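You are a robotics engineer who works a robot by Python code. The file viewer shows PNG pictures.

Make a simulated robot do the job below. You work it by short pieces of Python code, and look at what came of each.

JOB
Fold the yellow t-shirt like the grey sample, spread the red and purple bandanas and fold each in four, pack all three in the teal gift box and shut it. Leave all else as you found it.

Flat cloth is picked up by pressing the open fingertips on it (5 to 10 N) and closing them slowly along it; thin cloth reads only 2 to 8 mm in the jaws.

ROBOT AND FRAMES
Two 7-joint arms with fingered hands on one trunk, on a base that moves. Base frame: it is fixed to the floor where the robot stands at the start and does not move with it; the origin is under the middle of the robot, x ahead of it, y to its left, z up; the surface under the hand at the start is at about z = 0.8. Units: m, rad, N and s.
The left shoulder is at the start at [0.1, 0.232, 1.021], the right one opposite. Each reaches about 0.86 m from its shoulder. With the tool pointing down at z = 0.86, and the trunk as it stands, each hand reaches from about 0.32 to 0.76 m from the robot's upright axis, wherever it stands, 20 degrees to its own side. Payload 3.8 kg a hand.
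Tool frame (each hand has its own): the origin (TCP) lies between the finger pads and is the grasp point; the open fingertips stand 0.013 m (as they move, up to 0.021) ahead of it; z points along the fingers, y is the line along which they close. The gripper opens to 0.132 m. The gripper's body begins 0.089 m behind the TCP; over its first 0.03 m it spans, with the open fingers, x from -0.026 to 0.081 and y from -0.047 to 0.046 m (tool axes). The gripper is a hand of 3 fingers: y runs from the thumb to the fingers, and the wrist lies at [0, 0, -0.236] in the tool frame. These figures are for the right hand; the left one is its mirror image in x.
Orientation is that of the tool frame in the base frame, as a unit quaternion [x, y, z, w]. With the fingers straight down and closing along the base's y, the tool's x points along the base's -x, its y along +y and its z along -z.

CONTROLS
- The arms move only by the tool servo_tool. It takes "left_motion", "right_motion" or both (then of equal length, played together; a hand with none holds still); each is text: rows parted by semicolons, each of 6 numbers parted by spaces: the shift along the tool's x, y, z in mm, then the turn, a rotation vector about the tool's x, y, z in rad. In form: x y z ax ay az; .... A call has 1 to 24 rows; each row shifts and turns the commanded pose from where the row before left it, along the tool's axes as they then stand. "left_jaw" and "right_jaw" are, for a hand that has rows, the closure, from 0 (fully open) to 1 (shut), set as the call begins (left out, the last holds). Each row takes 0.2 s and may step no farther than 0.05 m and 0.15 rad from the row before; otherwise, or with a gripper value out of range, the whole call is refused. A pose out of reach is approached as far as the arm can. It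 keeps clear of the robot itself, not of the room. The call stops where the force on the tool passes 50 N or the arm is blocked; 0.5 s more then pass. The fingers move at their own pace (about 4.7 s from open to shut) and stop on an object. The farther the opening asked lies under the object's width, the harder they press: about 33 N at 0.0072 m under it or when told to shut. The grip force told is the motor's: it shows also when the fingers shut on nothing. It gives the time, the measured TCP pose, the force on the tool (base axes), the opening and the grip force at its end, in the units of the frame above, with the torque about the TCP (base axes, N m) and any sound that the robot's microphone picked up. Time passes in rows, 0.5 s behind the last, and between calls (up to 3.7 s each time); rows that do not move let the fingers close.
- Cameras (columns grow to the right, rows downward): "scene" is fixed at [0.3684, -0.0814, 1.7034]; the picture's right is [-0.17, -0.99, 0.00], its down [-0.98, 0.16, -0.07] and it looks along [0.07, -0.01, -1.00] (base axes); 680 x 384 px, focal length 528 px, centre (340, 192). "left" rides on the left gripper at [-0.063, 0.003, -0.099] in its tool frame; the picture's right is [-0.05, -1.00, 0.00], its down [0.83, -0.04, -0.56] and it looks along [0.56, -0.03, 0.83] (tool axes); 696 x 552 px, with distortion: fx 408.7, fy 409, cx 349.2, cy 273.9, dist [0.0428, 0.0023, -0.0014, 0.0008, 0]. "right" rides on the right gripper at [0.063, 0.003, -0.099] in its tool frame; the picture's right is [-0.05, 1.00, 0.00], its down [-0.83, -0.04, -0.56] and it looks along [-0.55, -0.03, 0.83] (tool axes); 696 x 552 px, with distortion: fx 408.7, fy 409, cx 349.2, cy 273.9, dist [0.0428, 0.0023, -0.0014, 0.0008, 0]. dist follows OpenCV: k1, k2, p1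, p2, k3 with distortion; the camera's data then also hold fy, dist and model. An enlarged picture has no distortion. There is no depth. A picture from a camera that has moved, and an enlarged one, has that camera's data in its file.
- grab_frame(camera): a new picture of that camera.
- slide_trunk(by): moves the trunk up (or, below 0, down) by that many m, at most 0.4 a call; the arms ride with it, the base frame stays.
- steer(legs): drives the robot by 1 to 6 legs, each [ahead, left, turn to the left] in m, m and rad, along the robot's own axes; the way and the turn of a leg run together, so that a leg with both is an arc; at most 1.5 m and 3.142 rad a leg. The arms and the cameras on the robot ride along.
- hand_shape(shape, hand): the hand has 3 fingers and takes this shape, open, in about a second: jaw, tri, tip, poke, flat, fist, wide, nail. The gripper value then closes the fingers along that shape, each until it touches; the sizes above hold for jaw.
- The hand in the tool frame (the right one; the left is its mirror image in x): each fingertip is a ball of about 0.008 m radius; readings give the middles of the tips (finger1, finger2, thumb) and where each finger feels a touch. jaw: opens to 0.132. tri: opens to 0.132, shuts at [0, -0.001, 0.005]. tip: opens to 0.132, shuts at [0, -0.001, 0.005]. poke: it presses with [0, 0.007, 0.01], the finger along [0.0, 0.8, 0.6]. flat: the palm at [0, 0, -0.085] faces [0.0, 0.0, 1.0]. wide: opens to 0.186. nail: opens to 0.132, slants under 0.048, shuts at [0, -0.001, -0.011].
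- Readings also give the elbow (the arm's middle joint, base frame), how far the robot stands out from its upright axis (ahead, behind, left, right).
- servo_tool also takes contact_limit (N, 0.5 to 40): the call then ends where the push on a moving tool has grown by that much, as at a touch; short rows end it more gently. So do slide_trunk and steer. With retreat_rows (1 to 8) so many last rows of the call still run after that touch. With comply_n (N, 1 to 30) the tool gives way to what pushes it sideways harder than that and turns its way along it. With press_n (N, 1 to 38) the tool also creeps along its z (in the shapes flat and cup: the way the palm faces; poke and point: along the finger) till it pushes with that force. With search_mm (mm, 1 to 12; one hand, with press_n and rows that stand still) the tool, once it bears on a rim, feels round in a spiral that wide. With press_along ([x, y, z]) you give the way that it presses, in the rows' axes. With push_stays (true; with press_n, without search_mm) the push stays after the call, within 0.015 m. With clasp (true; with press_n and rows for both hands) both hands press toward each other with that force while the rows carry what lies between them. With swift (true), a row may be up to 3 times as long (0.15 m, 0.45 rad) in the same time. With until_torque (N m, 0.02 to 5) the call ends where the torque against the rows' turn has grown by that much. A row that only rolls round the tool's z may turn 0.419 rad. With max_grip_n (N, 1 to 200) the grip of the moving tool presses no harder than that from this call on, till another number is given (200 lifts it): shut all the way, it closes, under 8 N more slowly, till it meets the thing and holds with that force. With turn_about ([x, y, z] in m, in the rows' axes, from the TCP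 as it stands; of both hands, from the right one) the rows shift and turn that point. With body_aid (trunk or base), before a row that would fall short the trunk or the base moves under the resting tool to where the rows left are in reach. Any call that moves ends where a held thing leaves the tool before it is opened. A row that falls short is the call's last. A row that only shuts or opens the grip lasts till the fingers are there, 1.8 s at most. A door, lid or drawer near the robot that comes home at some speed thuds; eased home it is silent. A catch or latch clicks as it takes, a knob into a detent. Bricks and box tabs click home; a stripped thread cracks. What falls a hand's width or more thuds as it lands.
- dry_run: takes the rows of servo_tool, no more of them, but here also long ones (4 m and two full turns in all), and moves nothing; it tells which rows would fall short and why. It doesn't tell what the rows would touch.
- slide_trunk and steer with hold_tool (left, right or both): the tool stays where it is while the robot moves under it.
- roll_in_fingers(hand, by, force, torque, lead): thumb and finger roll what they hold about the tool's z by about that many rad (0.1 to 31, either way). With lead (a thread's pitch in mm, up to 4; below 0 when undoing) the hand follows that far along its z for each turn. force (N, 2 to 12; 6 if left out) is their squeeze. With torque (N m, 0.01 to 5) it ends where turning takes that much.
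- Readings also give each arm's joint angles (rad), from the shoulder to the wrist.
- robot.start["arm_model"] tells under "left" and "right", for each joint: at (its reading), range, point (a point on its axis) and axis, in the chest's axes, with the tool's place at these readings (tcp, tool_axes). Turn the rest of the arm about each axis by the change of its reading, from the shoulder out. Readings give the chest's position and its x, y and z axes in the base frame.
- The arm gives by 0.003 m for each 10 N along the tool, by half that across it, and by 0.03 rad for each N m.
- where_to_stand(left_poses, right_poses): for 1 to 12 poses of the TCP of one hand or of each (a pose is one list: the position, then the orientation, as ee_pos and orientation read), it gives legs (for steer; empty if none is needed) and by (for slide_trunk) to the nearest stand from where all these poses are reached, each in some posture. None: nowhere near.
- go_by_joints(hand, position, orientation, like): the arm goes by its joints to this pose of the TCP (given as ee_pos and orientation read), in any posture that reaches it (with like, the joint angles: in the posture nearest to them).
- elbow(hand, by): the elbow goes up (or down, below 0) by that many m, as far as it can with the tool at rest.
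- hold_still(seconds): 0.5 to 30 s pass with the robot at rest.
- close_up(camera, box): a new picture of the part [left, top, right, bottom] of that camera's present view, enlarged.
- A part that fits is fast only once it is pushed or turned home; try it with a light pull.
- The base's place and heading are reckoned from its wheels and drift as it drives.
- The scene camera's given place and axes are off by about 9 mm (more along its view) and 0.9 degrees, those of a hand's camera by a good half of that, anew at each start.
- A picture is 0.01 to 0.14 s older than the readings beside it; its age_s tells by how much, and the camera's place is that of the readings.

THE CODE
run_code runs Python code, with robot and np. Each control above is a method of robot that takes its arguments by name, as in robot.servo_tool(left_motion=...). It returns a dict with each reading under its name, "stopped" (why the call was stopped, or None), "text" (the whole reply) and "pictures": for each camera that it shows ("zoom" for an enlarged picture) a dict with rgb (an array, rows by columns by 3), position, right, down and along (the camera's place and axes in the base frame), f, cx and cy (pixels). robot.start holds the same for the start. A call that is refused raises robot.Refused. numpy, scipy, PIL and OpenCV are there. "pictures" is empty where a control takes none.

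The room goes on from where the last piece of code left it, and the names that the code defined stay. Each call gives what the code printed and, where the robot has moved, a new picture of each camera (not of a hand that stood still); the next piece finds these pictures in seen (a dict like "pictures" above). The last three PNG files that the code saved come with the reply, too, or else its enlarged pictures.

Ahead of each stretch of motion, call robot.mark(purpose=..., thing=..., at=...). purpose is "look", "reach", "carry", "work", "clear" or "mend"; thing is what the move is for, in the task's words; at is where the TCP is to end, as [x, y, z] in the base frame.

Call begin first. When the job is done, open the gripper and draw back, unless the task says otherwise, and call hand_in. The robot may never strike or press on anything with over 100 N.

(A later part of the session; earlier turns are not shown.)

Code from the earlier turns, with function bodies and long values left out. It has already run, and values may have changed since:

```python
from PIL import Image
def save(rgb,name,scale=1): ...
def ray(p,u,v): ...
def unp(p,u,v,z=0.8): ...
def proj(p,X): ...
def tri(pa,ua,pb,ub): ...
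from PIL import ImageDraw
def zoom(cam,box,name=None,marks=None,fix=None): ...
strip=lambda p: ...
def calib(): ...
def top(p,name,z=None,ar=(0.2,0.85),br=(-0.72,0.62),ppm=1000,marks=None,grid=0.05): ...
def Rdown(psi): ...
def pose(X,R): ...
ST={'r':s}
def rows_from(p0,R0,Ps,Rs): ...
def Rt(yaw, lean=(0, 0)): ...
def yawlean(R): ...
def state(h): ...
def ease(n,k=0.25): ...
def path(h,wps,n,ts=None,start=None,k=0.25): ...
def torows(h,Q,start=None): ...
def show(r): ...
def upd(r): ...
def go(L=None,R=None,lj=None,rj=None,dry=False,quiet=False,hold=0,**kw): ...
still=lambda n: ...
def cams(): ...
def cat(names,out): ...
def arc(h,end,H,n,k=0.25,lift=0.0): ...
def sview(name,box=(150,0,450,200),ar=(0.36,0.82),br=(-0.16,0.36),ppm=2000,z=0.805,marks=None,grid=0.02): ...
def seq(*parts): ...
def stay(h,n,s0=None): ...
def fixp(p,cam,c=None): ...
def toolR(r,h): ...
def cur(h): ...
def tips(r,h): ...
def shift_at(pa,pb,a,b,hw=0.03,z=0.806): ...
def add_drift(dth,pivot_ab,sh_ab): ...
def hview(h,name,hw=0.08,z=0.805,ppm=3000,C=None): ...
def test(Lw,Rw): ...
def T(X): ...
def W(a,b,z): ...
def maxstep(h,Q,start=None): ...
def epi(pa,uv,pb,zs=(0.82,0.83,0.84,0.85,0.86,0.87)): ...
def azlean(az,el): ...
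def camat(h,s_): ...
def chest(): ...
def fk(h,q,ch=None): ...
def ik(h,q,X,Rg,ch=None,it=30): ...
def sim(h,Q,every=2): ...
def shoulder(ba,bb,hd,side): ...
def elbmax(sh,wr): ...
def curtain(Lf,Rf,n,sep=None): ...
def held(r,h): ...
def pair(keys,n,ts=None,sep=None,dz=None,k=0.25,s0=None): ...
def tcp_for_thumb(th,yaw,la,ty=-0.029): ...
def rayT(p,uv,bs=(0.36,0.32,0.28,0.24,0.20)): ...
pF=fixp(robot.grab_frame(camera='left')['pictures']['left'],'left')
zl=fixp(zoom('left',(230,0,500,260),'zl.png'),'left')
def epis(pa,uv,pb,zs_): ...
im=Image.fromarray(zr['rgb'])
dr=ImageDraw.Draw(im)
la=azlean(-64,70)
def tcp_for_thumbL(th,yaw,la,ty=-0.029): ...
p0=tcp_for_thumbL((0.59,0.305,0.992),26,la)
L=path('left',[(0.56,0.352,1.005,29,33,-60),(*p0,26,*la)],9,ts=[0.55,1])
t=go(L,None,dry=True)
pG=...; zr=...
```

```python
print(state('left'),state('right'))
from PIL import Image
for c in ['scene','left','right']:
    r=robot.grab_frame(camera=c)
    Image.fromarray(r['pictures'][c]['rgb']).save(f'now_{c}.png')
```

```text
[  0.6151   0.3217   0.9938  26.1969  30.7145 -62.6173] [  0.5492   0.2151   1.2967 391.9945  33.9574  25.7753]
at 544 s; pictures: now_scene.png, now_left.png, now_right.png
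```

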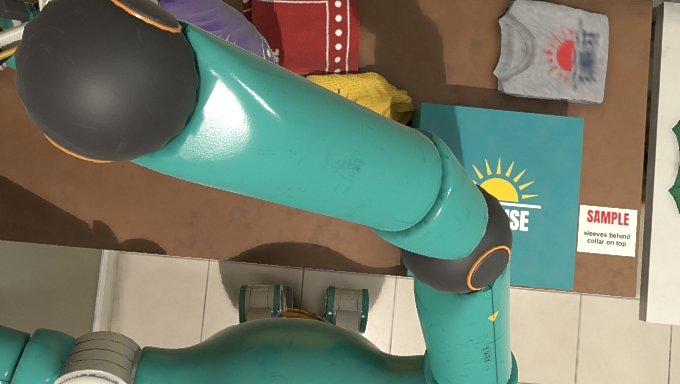

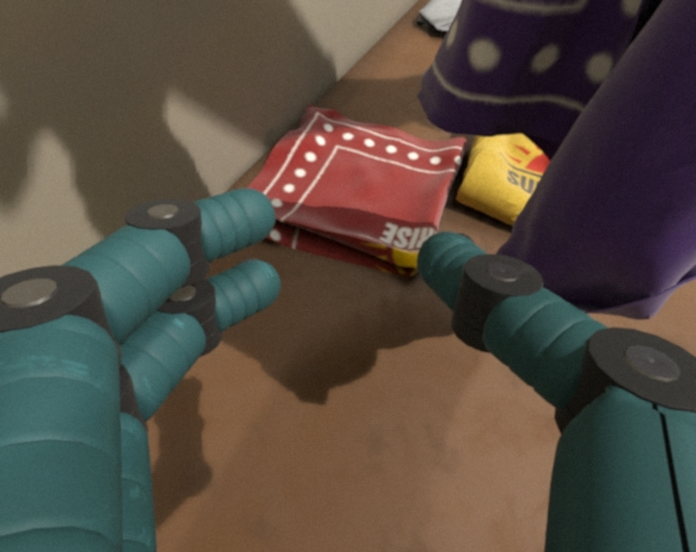

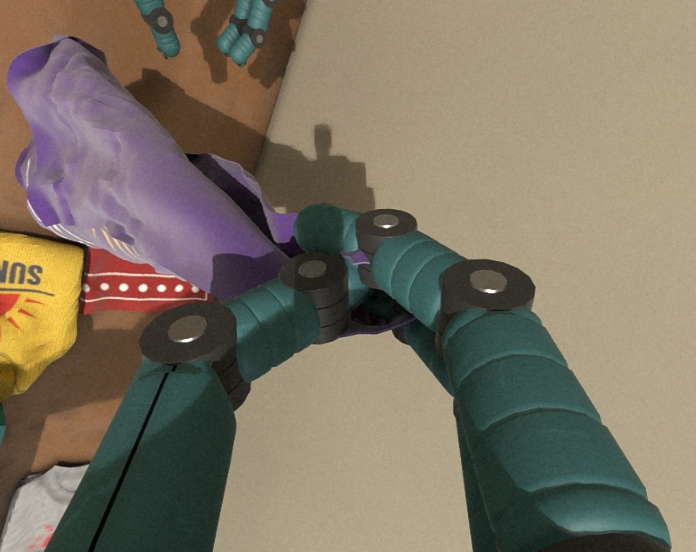

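```python
zr=fixp(zoom('right',(150,120,330,290),'zr.png'),'right')
zl2=fixp(zoom('left',(400,0,696,200),'zl.png'),'left')
zs=fixp(zoom('scene',(150,0,330,100),'zs.png'),'scene')
print(zr['rgb'].shape,T(zr['position']),T(zl2['position']))
for n in ['zr.png','zl.png']:
    im=np.array(Image.open(n)).astype(float)/255
    Image.fromarray((im**0.55*255).astype(np.uint8)).save(n)
```

```text
(549, 696, 3) [0.4642 0.2269 1.379 ] [0.5893 0.3861 1.0866]
at 544 s; pictures: zs.png, zr.png, zl.png
```

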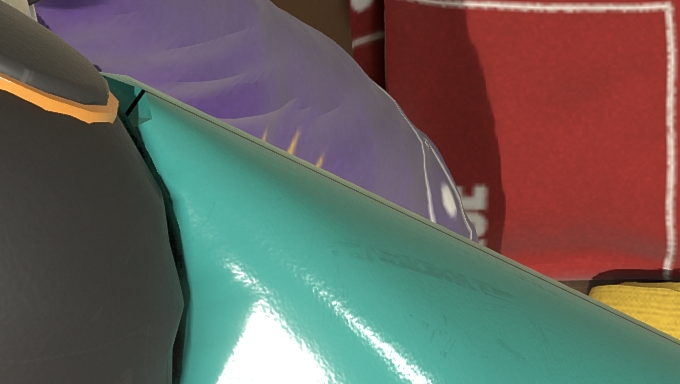

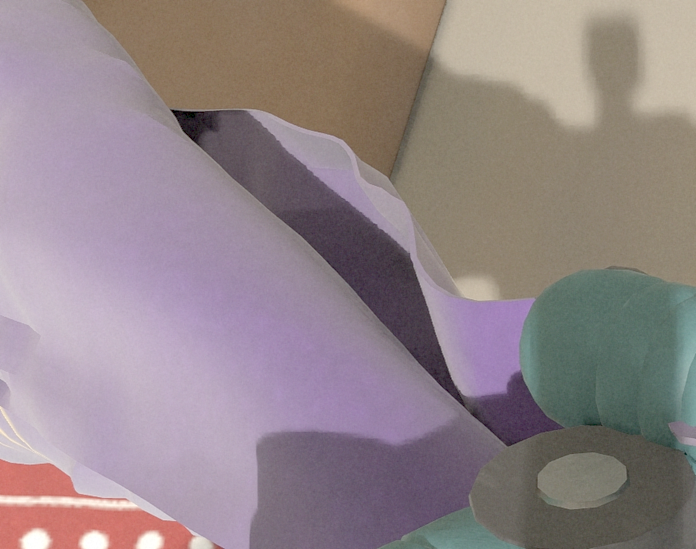

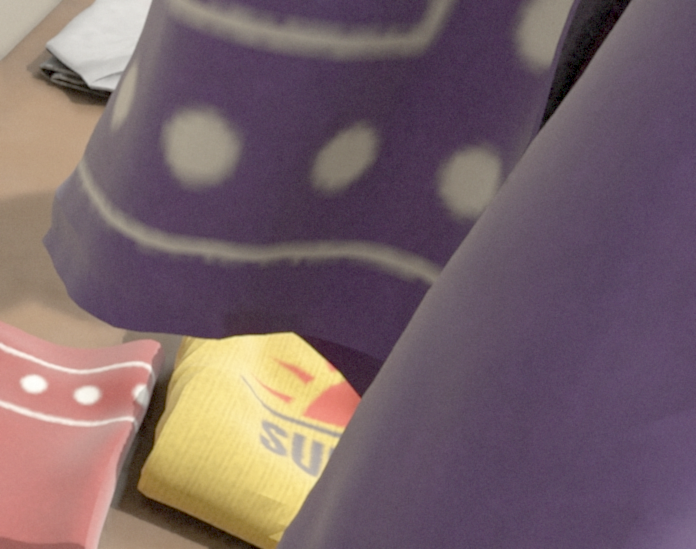

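```python
def rayZ(p,uv,zs):
    o,d=ray(p,*uv); o=T(o); d=T(d)
    print(uv,[tuple((o+d*(z-o[2])/d[2]).round(3)) for z in zs])
for uv in [(170,110),(250,110),(345,140),(410,250),(460,300),(530,300)]:
    rayZ(zr,uv,[1.25,1.15,1.05,1.0,0.96])
print()
def rayB(p,uv,bs):
    o,d=ray(p,*uv); o=T(o); d=T(d)
    print(uv,[tuple((o+d*(b-o[1])/d[1]).round(3)) for b in bs])
for uv in [(470,180),(345,158),(200,146),(425,48),(540,30),(575,0),(540,130),(50,240),(365,390),(630,0),(280,549)]:
    rayB(zl2,uv,[0.25,0.23,0.21,0.19])
pR=fixp(robot.grab_frame(camera='right')['pictures']['right'],'right'); pL=fixp(robot.grab_frame(camera='left')['pictures']['left'],'left')
print()
for uv in [(60,38),(10,75),(105,55),(18,170),(25,200)]:
    rayZ(pR,uv,[1.05,1.0,0.95,0.9,0.85])
for uv in [(500,260),(650,315),(560,305)]:
    rayB(pL,uv,[0.3,0.27,0.24,0.21])
im=np.array(zl['rgb']).astype(float)/255
Image.fromarray((im**0.6*255).astype(np.uint8)).save('oldF.png')
im=np.array(pF['rgb']).astype(float)/255
Image.fromarray((im**0.6*255).astype(np.uint8)).save('oldF2.png')
zoom('right',(0,20,200,280),'zr2.png')
```

```text
(170, 110) [(np.float64(0.519), np.float64(0.228), np.float64(1.25)), (np.float64(0.561), np.float64(0.229), np.float64(1.15)), (np.float64(0.603), np.float64(0.23), np.float64(1.05)), (np.float64(0.624), np.float64(0.23), np.float64(1.0)), (np.float64(0.641), np.float64(0.23), np.float64(0.96))]
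(250, 110) [(np.float64(0.526), np.float64(0.231), np.float64(1.25)), (np.float64(0.574), np.float64(0.233), np.float64(1.15)), (np.float64(0.622), np.float64(0.236), np.float64(1.05)), (np.float64(0.646), np.float64(0.238), np.float64(1.0)), (np.float64(0.666), np.float64(0.239), np.float64(0.96))]
(345, 140) [(np.float64(0.537), np.float64(0.231), np.float64(1.25)), (np.float64(0.593), np.float64(0.234), np.float64(1.15)), (np.float64(0.65), np.float64(0.238), np.float64(1.05)), (np.float64(0.678), np.float64(0.239), np.float64(1.0)), (np.float64(0.7), np.float64(0.24), np.float64(0.96))]
(410, 250) [(np.float64(0.548), np.float64(0.222), np.float64(1.25)), (np.float64(0.613), np.float64(0.219), np.float64(1.15)), (np.float64(0.679), np.float64(0.215), np.float64(1.05)), (np.float64(0.711), np.float64(0.213), np.float64(1.0)), (np.float64(0.737), np.float64(0.212), np.float64(0.96))]
(460, 300) [(np.float64(0.557), np.float64(0.219), np.float64(1.25)), (np.float64(0.628), np.float64(0.212), np.float64(1.15)), (np.float64(0.7), np.float64(0.206), np.float64(1.05)), (np.float64(0.736), np.float64(0.202), np.float64(1.0)), (np.float64(0.764), np.float64(0.2), np.float64(0.96))]
(530, 300) [(np.float64(0.566), np.float64(0.221), np.float64(1.25)), (np.float64(0.646), np.float64(0.216), np.float64(1.15)), (np.float64(0.725), np.float64(0.212), np.float64(1.05)), (np.float64(0.764), np.float64(0.209), np.float64(1.0)), (np.float64(0.796), np.float64(0.208), np.float64(0.96))]

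(470, 180) [(np.float64(0.578), np.float64(0.25), np.float64(1.029)), (np.float64(0.576), np.float64(0.23), np.float64(1.021)), (np.float64(0.574), np.float64(0.21), np.float64(1.012)), (np.float64(0.572), np.float64(0.19), np.float64(1.004))]
(345, 158) [(np.float64(0.592), np.float64(0.25), np.float64(1.028)), (np.float64(0.592), np.float64(0.23), np.float64(1.019)), (np.float64(0.593), np.float64(0.21), np.float64(1.01)), (np.float64(0.593), np.float64(0.19), np.float64(1.002))]
(200, 146) [(np.float64(0.609), np.float64(0.25), np.float64(1.025)), (np.float64(0.612), np.float64(0.23), np.float64(1.015)), (np.float64(0.615), np.float64(0.21), np.float64(1.006)), (np.float64(0.618), np.float64(0.19), np.float64(0.997))]
(425, 48) [(np.float64(0.589), np.float64(0.25), np.float64(1.041)), (np.float64(0.588), np.float64(0.23), np.float64(1.034)), (np.float64(0.588), np.float64(0.21), np.float64(1.027)), (np.float64(0.588), np.float64(0.19), np.float64(1.021))]
(540, 30) [(np.float64(0.579), np.float64(0.25), np.float64(1.045)), (np.float64(0.577), np.float64(0.23), np.float64(1.039)), (np.float64(0.575), np.float64(0.21), np.float64(1.033)), (np.float64(0.574), np.float64(0.19), np.float64(1.026))]
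(575, 0) [(np.float64(0.577), np.float64(0.25), np.float64(1.048)), (np.float64(0.575), np.float64(0.23), np.float64(1.042)), (np.float64(0.573), np.float64(0.21), np.float64(1.037)), (np.float64(0.571), np.float64(0.19), np.float64(1.031))]
(540, 130) [(np.float64(0.573), np.float64(0.25), np.float64(1.036)), (np.float64(0.571), np.float64(0.23), np.float64(1.028)), (np.float64(0.569), np.float64(0.21), np.float64(1.021)), (np.float64(0.567), np.float64(0.19), np.float64(1.014))]
(50, 240) [(np.float64(0.626), np.float64(0.25), np.float64(1.006)), (np.float64(0.632), np.float64(0.23), np.float64(0.994)), (np.float64(0.637), np.float64(0.21), np.float64(0.982)), (np.float64(0.643), np.float64(0.19), np.float64(0.971))]
(365, 390) [(np.float64(0.577), np.float64(0.25), np.float64(0.999)), (np.float64(0.575), np.float64(0.23), np.float64(0.986)), (np.float64(0.573), np.float64(0.21), np.float64(0.973)), (np.float64(0.571), np.float64(0.19), np.float64(0.96))]
(630, 0) [(np.float64(0.572), np.float64(0.25), np.float64(1.049)), (np.float64(0.57), np.float64(0.23), np.float64(1.043)), (np.float64(0.567), np.float64(0.21), np.float64(1.038)), (np.float64(0.565), np.float64(0.19), np.float64(1.032))]
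(280, 549) [(np.float64(0.576), np.float64(0.25), np.float64(0.966)), (np.float64(0.575), np.float64(0.23), np.float64(0.948)), (np.float64(0.573), np.float64(0.21), np.float64(0.931)), (np.float64(0.571), np.float64(0.19), np.float64(0.913))]

(60, 38) [(np.float64(0.517), np.float64(0.268), np.float64(1.05)), (np.float64(0.525), np.float64(0.274), np.float64(1.0)), (np.float64(0.533), np.float64(0.28), np.float64(0.95)), (np.float64(0.541), np.float64(0.287), np.float64(0.9)), (np.float64(0.55), np.float64(0.293), np.float64(0.85))]
(10, 75) [(np.float64(0.499), np.float64(0.237), np.float64(1.05)), (np.float64(0.505), np.float64(0.239), np.float64(1.0)), (np.float64(0.51), np.float64(0.24), np.float64(0.95)), (np.float64(0.516), np.float64(0.242), np.float64(0.9)), (np.float64(0.521), np.float64(0.243), np.float64(0.85))]
(105, 55) [(np.float64(0.54), np.float64(0.271), np.float64(1.05)), (np.float64(0.552), np.float64(0.277), np.float64(1.0)), (np.float64(0.563), np.float64(0.284), np.float64(0.95)), (np.float64(0.575), np.float64(0.291), np.float64(0.9)), (np.float64(0.586), np.float64(0.297), np.float64(0.85))]
(18, 170) [(np.float64(0.511), np.float64(0.185), np.float64(1.05)), (np.float64(0.518), np.float64(0.179), np.float64(1.0)), (np.float64(0.525), np.float64(0.173), np.float64(0.95)), (np.float64(0.532), np.float64(0.166), np.float64(0.9)), (np.float64(0.54), np.float64(0.16), np.float64(0.85))]
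(25, 200) [(np.float64(0.517), np.float64(0.168), np.float64(1.05)), (np.float64(0.525), np.float64(0.159), np.float64(1.0)), (np.float64(0.533), np.float64(0.15), np.float64(0.95)), (np.float64(0.542), np.float64(0.141), np.float64(0.9)), (np.float64(0.55), np.float64(0.132), np.float64(0.85))]
(500, 260) [(np.float64(0.58), np.float64(0.3), np.float64(0.996)), (np.float64(0.577), np.float64(0.27), np.float64(0.964)), (np.float64(0.574), np.float64(0.24), np.float64(0.933)), (np.float64(0.57), np.float64(0.21), np.float64(0.901))]
(650, 315) [(np.float64(0.541), np.float64(0.3), np.float64(0.997)), (np.float64(0.525), np.float64(0.27), np.float64(0.966)), (np.float64(0.508), np.float64(0.24), np.float64(0.935)), (np.float64(0.491), np.float64(0.21), np.float64(0.903))]
(560, 305) [(np.float64(0.56), np.float64(0.3), np.float64(0.988)), (np.float64(0.549), np.float64(0.27), np.float64(0.953)), (np.float64(0.539), np.float64(0.24), np.float64(0.919)), (np.float64(0.528), np.float64(0.21), np.float64(0.884))]
at 544 s; pictures: oldF.png, oldF2.png, zr2.png
```

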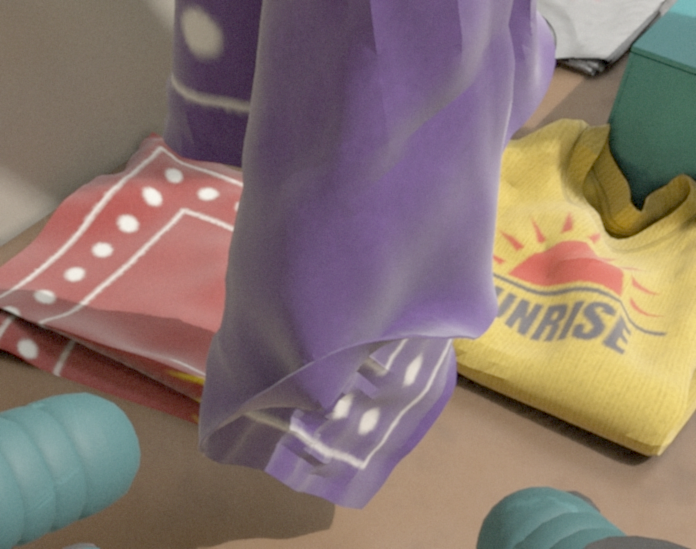

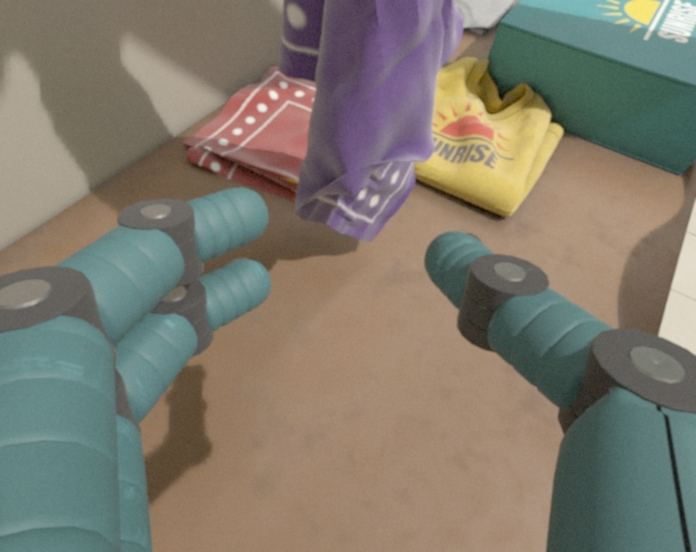

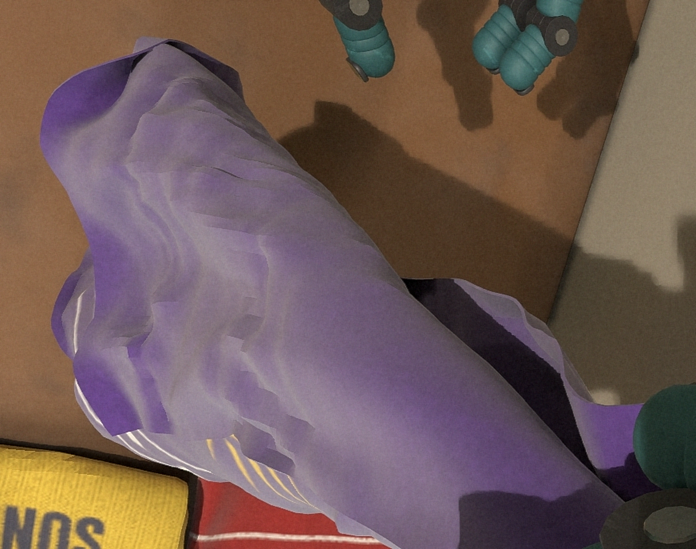

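```python
print(np.round(ST['r']['left_joint angles'],2),np.round(ST['r']['right_joint angles'],2))
print([ (j['range']) for j in robot.start['arm_model']['left']['joints']] if 'joints' in robot.start['arm_model']['left'] else robot.start['arm_model']['left'].keys())
for az,el,yaw in [(-64,70,26),(-70,70,26),(-75,70,26),(-75,70,18),(-80,65,20),(-85,70,20)]:
    la=azlean(az,el); p=tcp_for_thumbL((0.556,0.195,1.0),yaw,la,ty=-0.024)
    print(az,el,yaw,p.round(3),'y axis',T(Rt(yaw,la)[:,1]).round(2))
    Q=path('left',[[*p,yaw,*la]],8)
    sim('left',Q,every=100)
    t=robot.dry_run(left_motion=torows('left',Q))['text']; print('   ',t[:200].replace('\n',' | '))
print(np.round(ST['r']['left_fingertips'],4))
```

```text
[ 2.52  1.78 -2.02  1.73 -0.09  0.81 -2.98] [ 2.92  0.43 -0.96  0.81 -1.62  1.71 -2.5 ]
dict_keys(['at', 'range', 'point', 'axis', 'slides', 'tcp', 'tool_axes'])
-64 70 26 [0.576 0.209 1.001] y axis [0.9  0.44 0.  ]
0 [0.613 0.315 0.994] elb [0.226 0.585 1.108] wr [0.515 0.514 1.076] q [ 2.53  1.79 -2.02  1.75 -0.1   0.78 -2.97] err 0.0001
7 [0.576 0.209 1.001] elb [0.235 0.578 1.12 ] wr [0.479 0.409 1.082] q [ 2.63  1.75 -2.02  2.08 -0.23  0.44 -2.74] err 0.0001
    every row is in reach | left fingertips at the last pose, as now bent (base frame): [[0.639, 0.045, 1.011], [0.637, 0.053, 0.989], [0.581, 0.039, 1.0]]
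-70 70 26 [0.577 0.208 0.999] y axis [ 0.92  0.37 -0.1 ]
0 [0.613 0.315 0.994] elb [0.227 0.585 1.108] wr [0.516 0.515 1.076] q [ 2.53  1.78 -2.02  1.74 -0.1   0.79 -2.97] err 0.0001
7 [0.577 0.208 0.999] elb [0.249 0.573 1.122] wr [0.501 0.416 1.08 ] q [ 2.59  1.7  -2.01  1.98 -0.1   0.58 -2.81] err 0.0001
    every row is in reach | left fingertips at the last pose, as now bent (base frame): [[0.64, 0.041, 1.006], [0.636, 0.049, 0.984], [0.581, 0.039, 1.001]]
-75 70 26 [0.577 0.206 0.997] y axis [ 0.93  0.32 -0.18]
0 [0.613 0.315 0.994] elb [0.228 0.584 1.109] wr [0.518 0.515 1.076] q [ 2.53  1.78 -2.02  1.74 -0.1   0.8  -2.97] err 0.0
7 [0.577 0.206 0.997] elb [0.263 0.566 1.124] wr [0.52  0.421 1.078] q [ 2.56  1.65 -2.    1.91 -0.03  0.69 -2.82] err 0.0001
    every row is in reach | left fingertips at the last pose, as now bent (base frame): [[0.64, 0.038, 1.002], [0.635, 0.046, 0.979], [0.581, 0.04, 1.001]]
-75 70 18 [0.578 0.205 1.   ] y axis [ 0.96  0.28 -0.05]
0 [0.613 0.315 0.994] elb [0.228 0.584 1.109] wr [0.518 0.515 1.076] q [ 2.53  1.78 -2.02  1.74 -0.1   0.8  -2.98] err 0.0
7 [0.578 0.205 1.   ] elb [0.263 0.566 1.124] wr [0.521 0.42  1.081] q [ 2.55  1.65 -1.98  1.9  -0.05  0.69 -2.94] err 0.0001
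    every row is in reach | left fingertips at the last pose, as now bent (base frame): [[0.639, 0.036, 1.009], [0.638, 0.044, 0.986], [0.581, 0.04, 1.001]]
-80 65 20 [0.578 0.204 0.998] y axis [ 0.96  0.24 -0.16]
0 [0.613 0.315 0.994] elb [0.229 0.584 1.109] wr [0.519 0.515 1.078] q [ 2.53  1.78 -2.02  1.73 -0.1   0.81 -2.96] err 0.0001
7 [0.578 0.204 0.998] elb [0.279 0.555 1.134] wr [0.541 0.415 1.098] q [ 2.59  1.59 -2.    1.81 -0.11  0.82 -2.77] err 0.0001
    every row is in reach | left fingertips at the last pose, as now bent (base frame): [[0.639, 0.033, 1.003], [0.636, 0.043, 0.981], [0.581, 0.04, 1.001]]
-85 70 20 [0.579 0.203 0.996] y axis [ 0.95  0.17 -0.24]
0 [0.613 0.315 0.994] elb [0.23  0.584 1.109] wr [0.52  0.516 1.077] q [ 2.53  1.77 -2.02  1.73 -0.09  0.81 -2.97] err 0.0001
7 [0.579 0.203 0.996] elb [0.293 0.55  1.127] wr [0.559 0.424 1.076] q [ 2.51  1.55 -1.99  1.74  0.04  0.92 -2.87] err 0.0001
    every row is in reach | left fingertips at the last pose, as now bent (base frame): [[0.639, 0.03, 0.998], [0.635, 0.039, 0.976], [0.581, 0.041, 1.002]]
[[-0.0121  0.0276  0.0058]
 [ 0.0117  0.028   0.0046]
 [-0.0001 -0.0298  0.0041]]
at 544 s; pictures: scene
```

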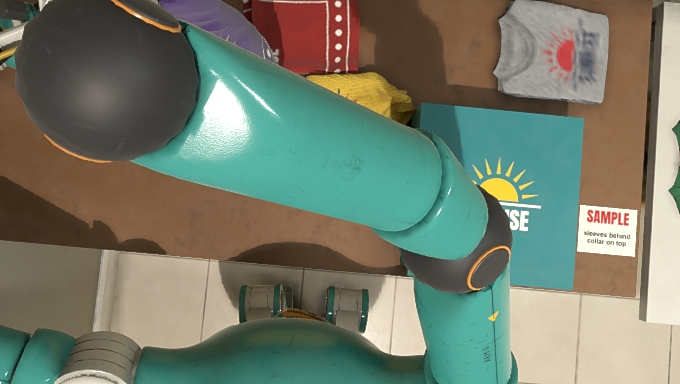

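```python
la=azlean(-72,70); yw=23
p1=tcp_for_thumbL((0.583,0.255,1.0),yw,la,ty=-0.025); p2=tcp_for_thumbL((0.563,0.228,1.0),yw,la,ty=-0.024)
robot.mark(purpose='reach',thing='purple bandana',at=list(W(*p2)))
Q=path('left',[[*p1,yw,*la],[*p2,yw,*la]],10,ts=[0.55,1])
r=go(L=Q,lj=0.75,hold=3)
def bright(p,name,g=0.6):
    Image.fromarray(((np.array(p['rgb'])/255.)**g*255).astype(np.uint8)).save(name)
pH=fixp(robot.grab_frame(camera='left')['pictures']['left'],'left')
zH=fixp(zoom('left',(200,80,520,340)),'left'); bright(zH,'zH.png')
zHr=fixp(zoom('right',(60,40,330,250)),'right'); bright(zHr,'zHr.png',0.7)
print(T(tips(r,'left')).round(3))
```

```text
t 546.9 stopped: None
  left [  0.5841   0.2395   0.9996  22.5426  21.4799 -66.703 ] F [0.2, -1.0, 0.0] gap 0.033 grip 0.1 j [2.512, 1.719, -1.95, 1.874, -0.084, 0.73, -2.887] elb [0.2487 0.5748 1.1151]
  right [  0.5493   0.2149   1.2967 391.9945  33.9574  25.7753] F [0.7, -0.2, -0.5] gap 0.0 grip 33.3 j [2.92, 0.426, -0.958, 0.808, -1.623, 1.714, -2.499] elb [ 0.366  -0.0886  1.2601]
  > left joints allow a turn about the tool's z of: [0.175, -6.109]
[[0.61  0.239 1.006]
 [0.606 0.246 0.985]
 [0.561 0.226 1.   ]]
at 548 s; pictures: scene, left, zH.png, zHr.png
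```

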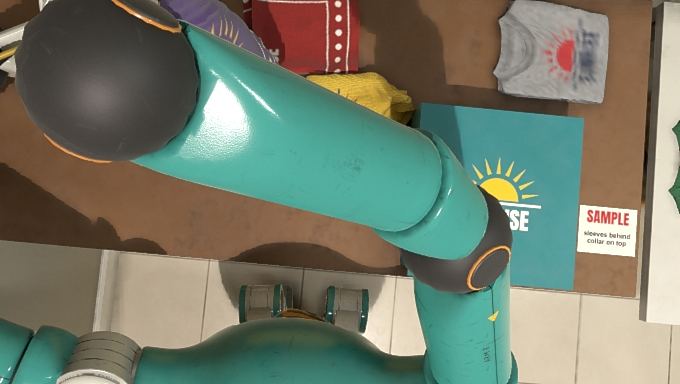

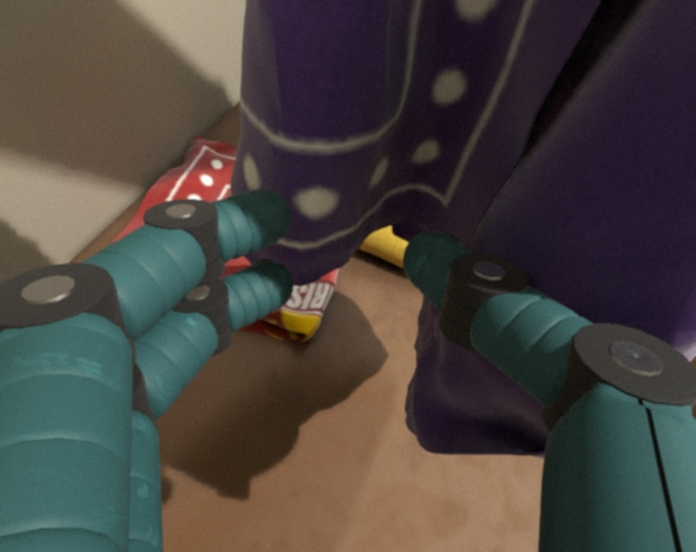

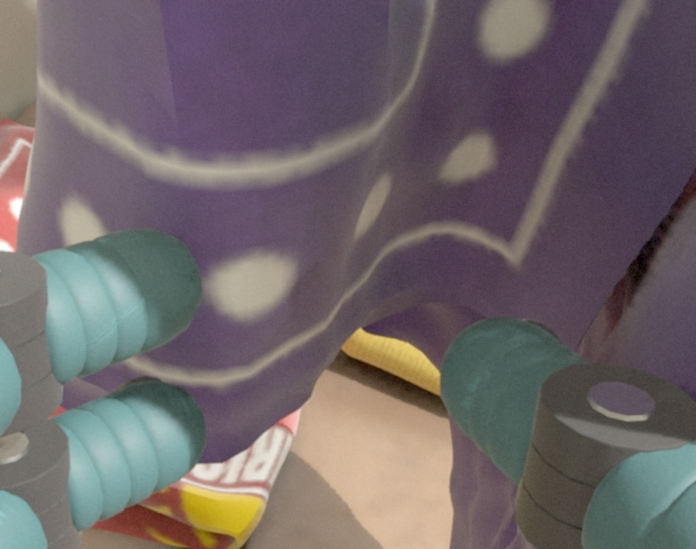

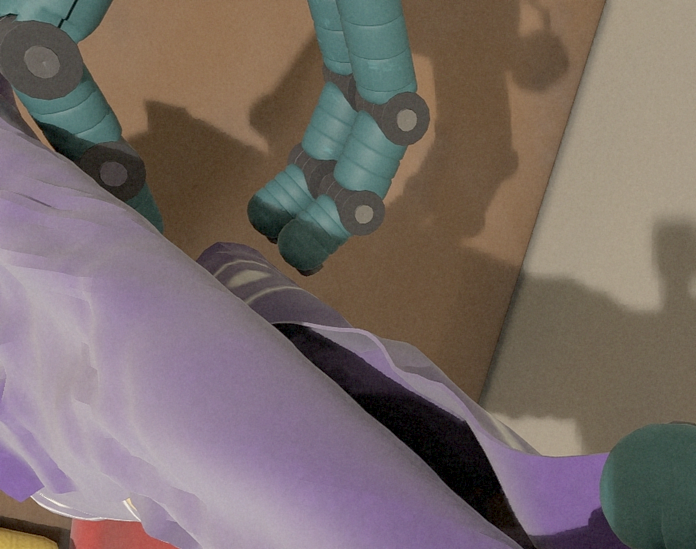

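```python
pH=fixp(robot.grab_frame(camera='left')['pictures']['left'],'left')
zH=fixp(zoom('left',(330,0,630,300)),'left'); bright(zH,'zH.png',0.5)
pHr=fixp(robot.grab_frame(camera='right')['pictures']['right'],'right')
def rayD(p,uv,ds):
    o,d=ray(p,*uv); d=d/np.linalg.norm(d); print(uv,[T(o+d*t).round(3).tolist() for t in ds])
for uv in [(425,152),(450,87),(478,2),(447,203),(378,172),(316,203),(478,240),(530,140)]:
    rayD(pH,uv,[0.12,0.135,0.15,0.165,0.18])
# bulge: rim seen by right cam
for uv in [(215,243),(250,280)]:
    rayZ(zHr,uv,[1.0,0.98,0.96])
print(T(pH['position']))
```

```text
(425, 152) [[0.578, 0.211, 1.023], [0.578, 0.199, 1.014], [0.579, 0.186, 1.006], [0.58, 0.174, 0.997], [0.58, 0.162, 0.989]]
(450, 87) [[0.577, 0.202, 1.037], [0.578, 0.189, 1.031], [0.579, 0.176, 1.024], [0.579, 0.162, 1.017], [0.58, 0.149, 1.01]]
(478, 2) [[0.578, 0.195, 1.054], [0.579, 0.181, 1.049], [0.579, 0.167, 1.045], [0.58, 0.153, 1.04], [0.581, 0.139, 1.035]]
(447, 203) [[0.567, 0.218, 1.014], [0.566, 0.206, 1.005], [0.566, 0.195, 0.995], [0.565, 0.183, 0.985], [0.564, 0.172, 0.976]]
(378, 172) [[0.588, 0.217, 1.016], [0.59, 0.206, 1.007], [0.592, 0.194, 0.997], [0.594, 0.183, 0.988], [0.596, 0.171, 0.979]]
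(316, 203) [[0.602, 0.228, 1.008], [0.606, 0.218, 0.997], [0.609, 0.208, 0.987], [0.613, 0.198, 0.976], [0.617, 0.188, 0.966]]
(478, 240) [[0.555, 0.223, 1.01], [0.553, 0.212, 1.0], [0.551, 0.201, 0.99], [0.549, 0.19, 0.979], [0.547, 0.18, 0.969]]
(530, 140) [[0.554, 0.206, 1.033], [0.551, 0.194, 1.025], [0.549, 0.181, 1.018], [0.547, 0.168, 1.01], [0.544, 0.155, 1.003]]
(215, 243) [(np.float64(0.589), np.float64(0.234), np.float64(1.0)), (np.float64(0.596), np.float64(0.235), np.float64(0.98)), (np.float64(0.602), np.float64(0.235), np.float64(0.96))]
(250, 280) [(np.float64(0.602), np.float64(0.227), np.float64(1.0)), (np.float64(0.61), np.float64(0.227), np.float64(0.98)), (np.float64(0.617), np.float64(0.227), np.float64(0.96))]
[0.5723 0.3094 1.0913]
at 548 s; pictures: zH.png
```

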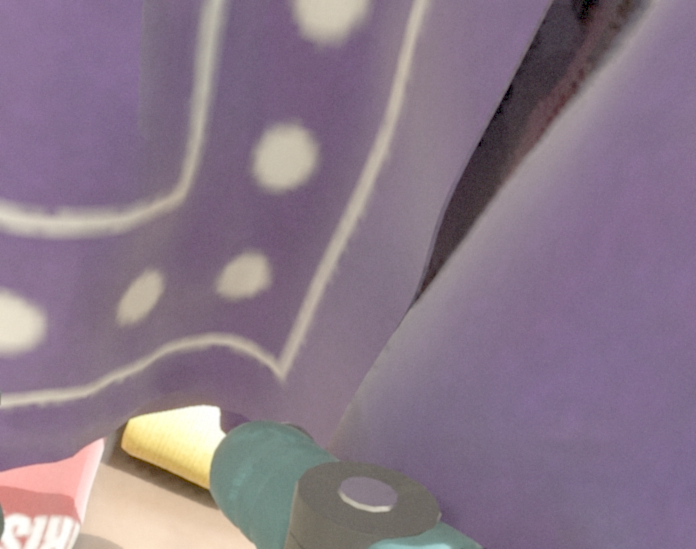

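```python
la=azlean(-70,70); yw=23
p1=tcp_for_thumbL((0.546,0.214,1.002),yw,la,ty=-0.023); p2=tcp_for_thumbL((0.539,0.190,1.003),yw,la,ty=-0.023)
robot.mark(purpose='reach',thing='purple bandana',at=list(W(*p2)))
Q=path('left',[[*p1,yw,*la],[*p2,yw,*la]],8,ts=[0.5,1])
r=go(L=Q,lj=0.78,hold=3)
pI=fixp(robot.grab_frame(camera='left')['pictures']['left'],'left')
zI=fixp(zoom('left',(200,60,560,345)),'left'); bright(zI,'zH.png',0.5)
zIr=fixp(zoom('right',(60,40,330,250)),'right'); bright(zIr,'zHr.png',0.7)
print(T(tips(r,'left')).round(3))
```

```text
t 550.3 stopped: None
  left [  0.5591   0.201    1.0036  23.2402  24.1746 -65.7964] F [-0.1, -0.8, -0.4] gap 0.0294 grip 0.1 j [2.55, 1.745, -1.929, 2.059, -0.19, 0.546, -2.756] elb [0.2405 0.5778 1.116 ]
  right [  0.5493   0.215    1.2967 391.9945  33.9574  25.7753] F [0.7, -0.3, -0.6] gap 0.0 grip 33.1 j [2.922, 0.426, -0.958, 0.808, -1.623, 1.714, -2.499] elb [ 0.366  -0.0886  1.2601]
  > left joints allow a turn about the tool's z of: [0.349, -5.934]
[[0.585 0.202 1.012]
 [0.58  0.207 0.989]
 [0.539 0.189 1.003]]
at 551 s; pictures: scene, left, zH.png, zHr.png
```

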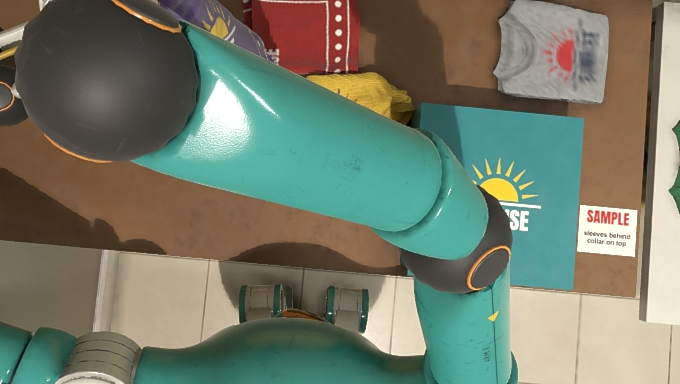

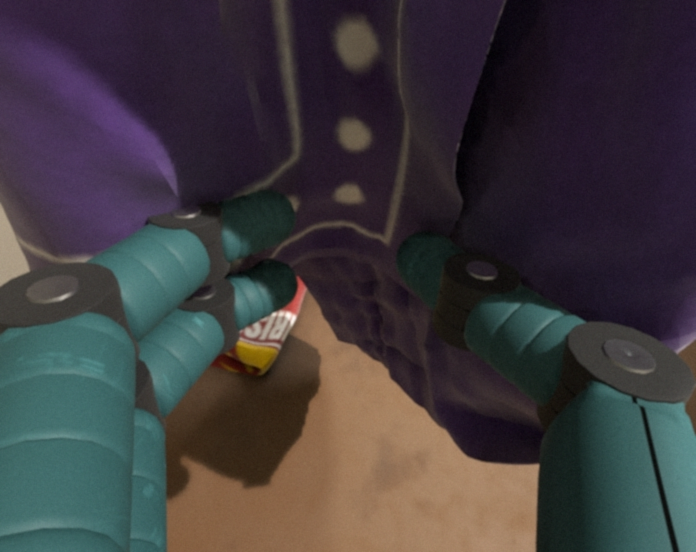

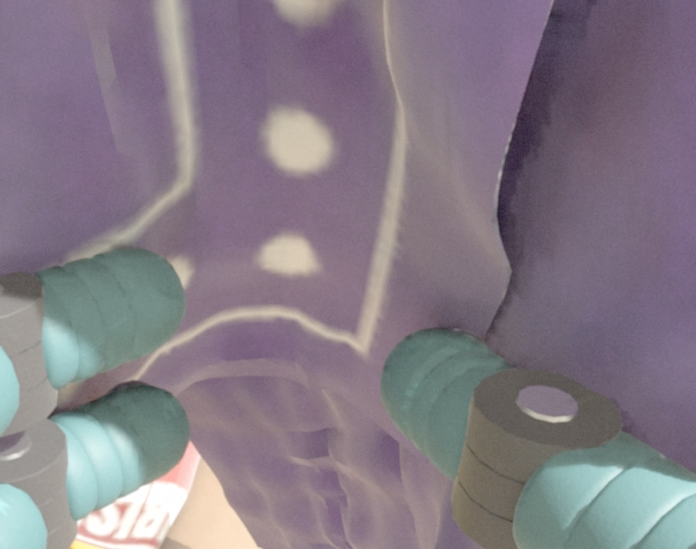

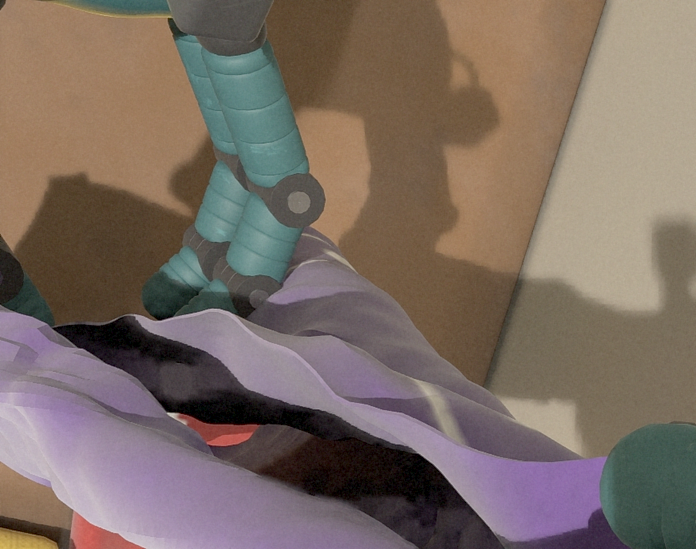

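```python
zIr=fixp(zoom('right',(10,70,230,240)),'right')
im=Image.fromarray(((np.array(zIr['rgb'])/255.)**0.7*255).astype(np.uint8)); d=ImageDraw.Draw(im)
for uv,col in [((555,0),'red'),((500,200),'green'),((512,270),'blue'),((488,335),'yellow')]:
    o,dd=ray(zI,*uv); dd/=np.linalg.norm(dd)
    for t in np.arange(0.10,0.191,0.01):
        u,v=proj(zIr,o+dd*t)[0]; d.ellipse([u-2,v-2,u+2,v+2],fill=col)
        if abs(t-0.12)<1e-6 or abs(t-0.15)<1e-6: d.text((u+4,v-5),'%.2f'%t,fill=col)
for u,v in proj(zIr,tips(r,'left')): d.ellipse([u-4,v-4,u+4,v+4],outline='white')
im.save('zHr.png')
for uv in [(555,0),(500,200),(512,270),(488,335),(362,348),(288,257),(297,142)]: rayD(zI,uv,[0.12,0.135,0.15,0.165])
```

```text
(555, 0) [[0.546, 0.16, 1.048], [0.547, 0.146, 1.042], [0.547, 0.132, 1.036], [0.547, 0.119, 1.03]]
(500, 200) [[0.544, 0.172, 1.026], [0.544, 0.16, 1.017], [0.544, 0.148, 1.008], [0.544, 0.136, 1.0]]
(512, 270) [[0.538, 0.178, 1.019], [0.538, 0.166, 1.01], [0.537, 0.155, 1.0], [0.537, 0.143, 0.991]]
(488, 335) [[0.538, 0.184, 1.012], [0.538, 0.173, 1.002], [0.537, 0.163, 0.991], [0.536, 0.152, 0.981]]
(362, 348) [[0.555, 0.19, 1.007], [0.556, 0.18, 0.996], [0.558, 0.17, 0.984], [0.559, 0.16, 0.973]]
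(288, 257) [[0.569, 0.186, 1.015], [0.573, 0.175, 1.004], [0.576, 0.164, 0.994], [0.579, 0.154, 0.984]]
(297, 142) [[0.573, 0.176, 1.027], [0.577, 0.164, 1.019], [0.581, 0.153, 1.01], [0.585, 0.141, 1.001]]
at 551 s; pictures: zHr.png
```

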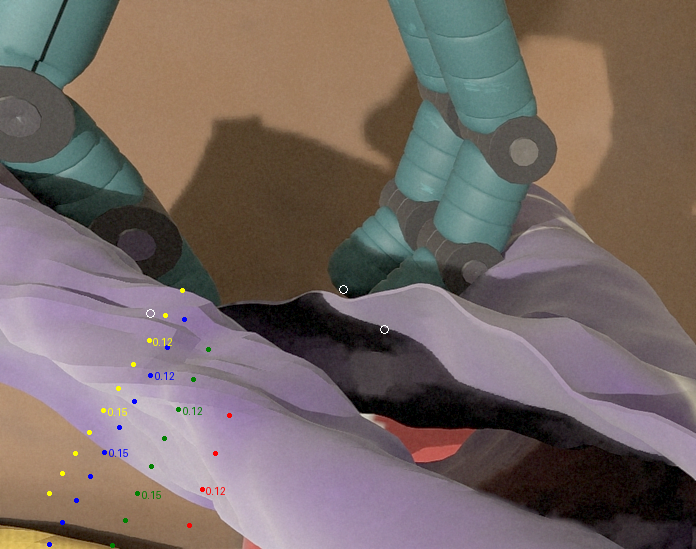

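```python
la=azlean(-68,70); yw=23
p1=tcp_for_thumbL((0.523,0.186,1.004),yw,la,ty=-0.031); p2=tcp_for_thumbL((0.524,0.168,1.005),yw,la,ty=-0.031)
print(p1,p2)
robot.mark(purpose='reach',thing='purple bandana',at=list(W(*p2)))
Q=path('left',[[*p1,yw,*la],[*p2,yw,*la]],9,ts=[0.55,1])
r=go(L=Q,lj=0.66,hold=3)
pI=fixp(robot.grab_frame(camera='left')['pictures']['left'],'left')
zI=fixp(zoom('left',(200,60,560,345)),'left'); bright(zI,'zH.png',0.5)
zIr=fixp(zoom('right',(10,70,230,240)),'right'); bright(zIr,'zHr.png',0.7)
print(T(tips(r,'left')).round(3))
```

```text
[0.5503 0.2013 1.0049] [0.5513 0.1833 1.0059]
t 553.6 stopped: None
  left [  0.5512   0.1836   1.0054  23.1348  26.006  -64.9555] F [0.0, -0.3, -0.1] gap 0.0451 grip 0.0 j [2.567, 1.742, -1.92, 2.135, -0.267, 0.45, -2.676] elb [0.2408 0.5768 1.118 ]
  right [  0.5493   0.215    1.2967 391.9945  33.9574  25.7753] F [0.7, -0.1, -0.4] gap 0.0 grip 32.5 j [2.922, 0.426, -0.958, 0.808, -1.623, 1.714, -2.499] elb [ 0.366  -0.0886  1.2601]
  > left joints allow a turn about the tool's z of: [0.349, -5.934]
[[0.583 0.187 1.014]
 [0.579 0.195 0.993]
 [0.524 0.168 1.005]]
at 554 s; pictures: scene, left, zH.png, zHr.png
```

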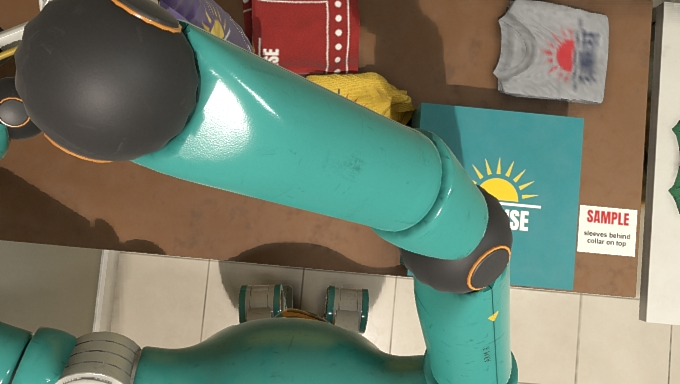

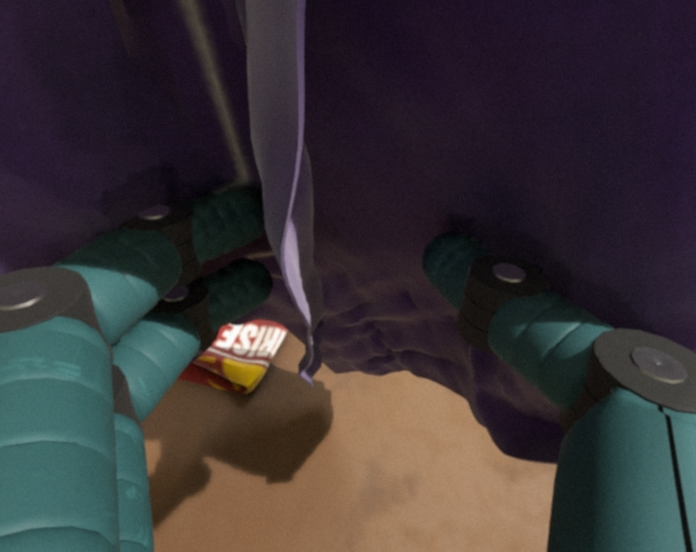

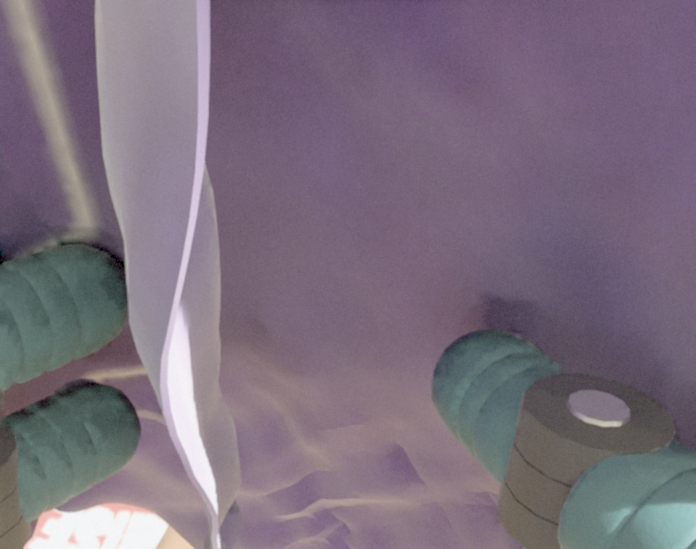

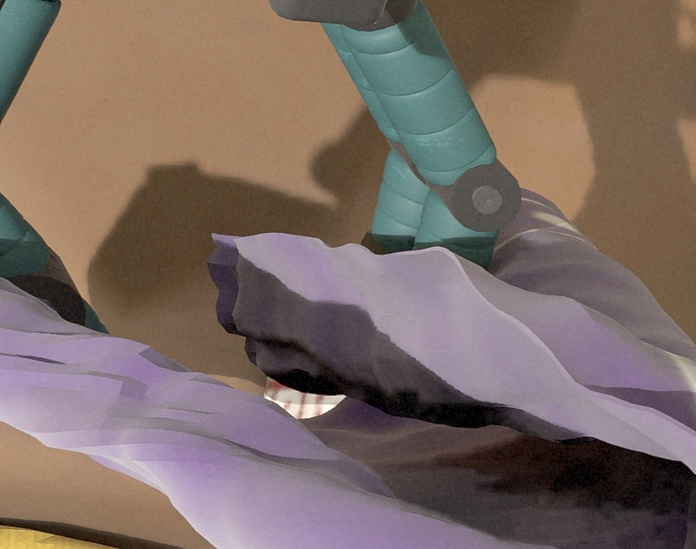

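```python
X,e=tri(pI,(308,382),zIr,(213,234)); print(T(X).round(3),e)
X2,e=tri(pI,(318,322),zIr,(250,365)); print(T(X2).round(3),e)
for uv in [(308,382),(290,250),(303,100),(320,310)]: rayD(pI,uv,[0.09,0.10,0.11,0.12,0.135])
print(T(Rt(23.1,(26,-65))).round(2) if False else [T(Rt(23.1,(26,-65))[:,i]).round(2) for i in range(3)])
for X in tips(r,'left'): print(proj(pI,X).round(0),proj(zIr,X).round(0))
```

```text
[0.553 0.21  0.98 ] 0.0014329297395494903
[0.569 0.178 0.957] 0.007048792081140338
(308, 382) [[0.547, 0.222, 1.014], [0.549, 0.219, 1.005], [0.551, 0.215, 0.996], [0.552, 0.212, 0.986], [0.555, 0.207, 0.972]]
(290, 250) [[0.561, 0.202, 1.029], [0.565, 0.196, 1.021], [0.568, 0.191, 1.013], [0.571, 0.186, 1.005], [0.576, 0.177, 0.994]]
(303, 100) [[0.567, 0.183, 1.051], [0.571, 0.175, 1.046], [0.575, 0.168, 1.041], [0.579, 0.16, 1.036], [0.585, 0.149, 1.028]]
(320, 310) [[0.551, 0.209, 1.021], [0.553, 0.204, 1.012], [0.555, 0.199, 1.004], [0.557, 0.194, 0.995], [0.561, 0.187, 0.982]]
[array([-0.15,  0.31, -0.94]), array([ 0.93,  0.38, -0.02]), array([ 0.35, -0.87, -0.34])]
[[248. 220.]] [[365. 385.]]
[[255. 287.]] [[331. 337.]]
[[462. 267.]] [[ 52. 384.]]
at 554 s; pictures: none, as the robot has not moved
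```

```python
robot.mark(purpose='reach',thing='purple bandana',at=list(W(0.561,0.188,1.004)))
r=go(L='; '.join(['0.3 2 0 0 0 0']*6+['0 0 0 0 0 0']*7),lj=1.0)
print(held(r,'left'),held(r,'right'))
zI=fixp(zoom('left',(200,60,560,420)),'left'); bright(zI,'zH.png',0.5)
zIr=fixp(zoom('right',(10,70,230,240)),'right'); bright(zIr,'zHr.png',0.7)
```

```text
t 557.2 stopped: None
  left [  0.5618   0.1881   1.004   23.1348  25.9037 -64.9218] F [-0.4, -0.8, 0.2] gap 0.0 grip 33.0 j [2.538, 1.724, -1.902, 2.093, -0.236, 0.471, -2.716] elb [0.2463 0.5752 1.1182]
  right [  0.5493   0.215    1.2967 391.9945  33.9574  25.7753] F [0.6, 0.0, -0.6] gap 0.0 grip 33.1 j [2.92, 0.426, -0.958, 0.808, -1.623, 1.714, -2.499] elb [ 0.366  -0.0886  1.2601]
  > left joints allow a turn about the tool's z of: [0.349, -5.934]
0.0089 0.0003000000000000008
at 558 s; pictures: scene, left, zH.png, zHr.png
```

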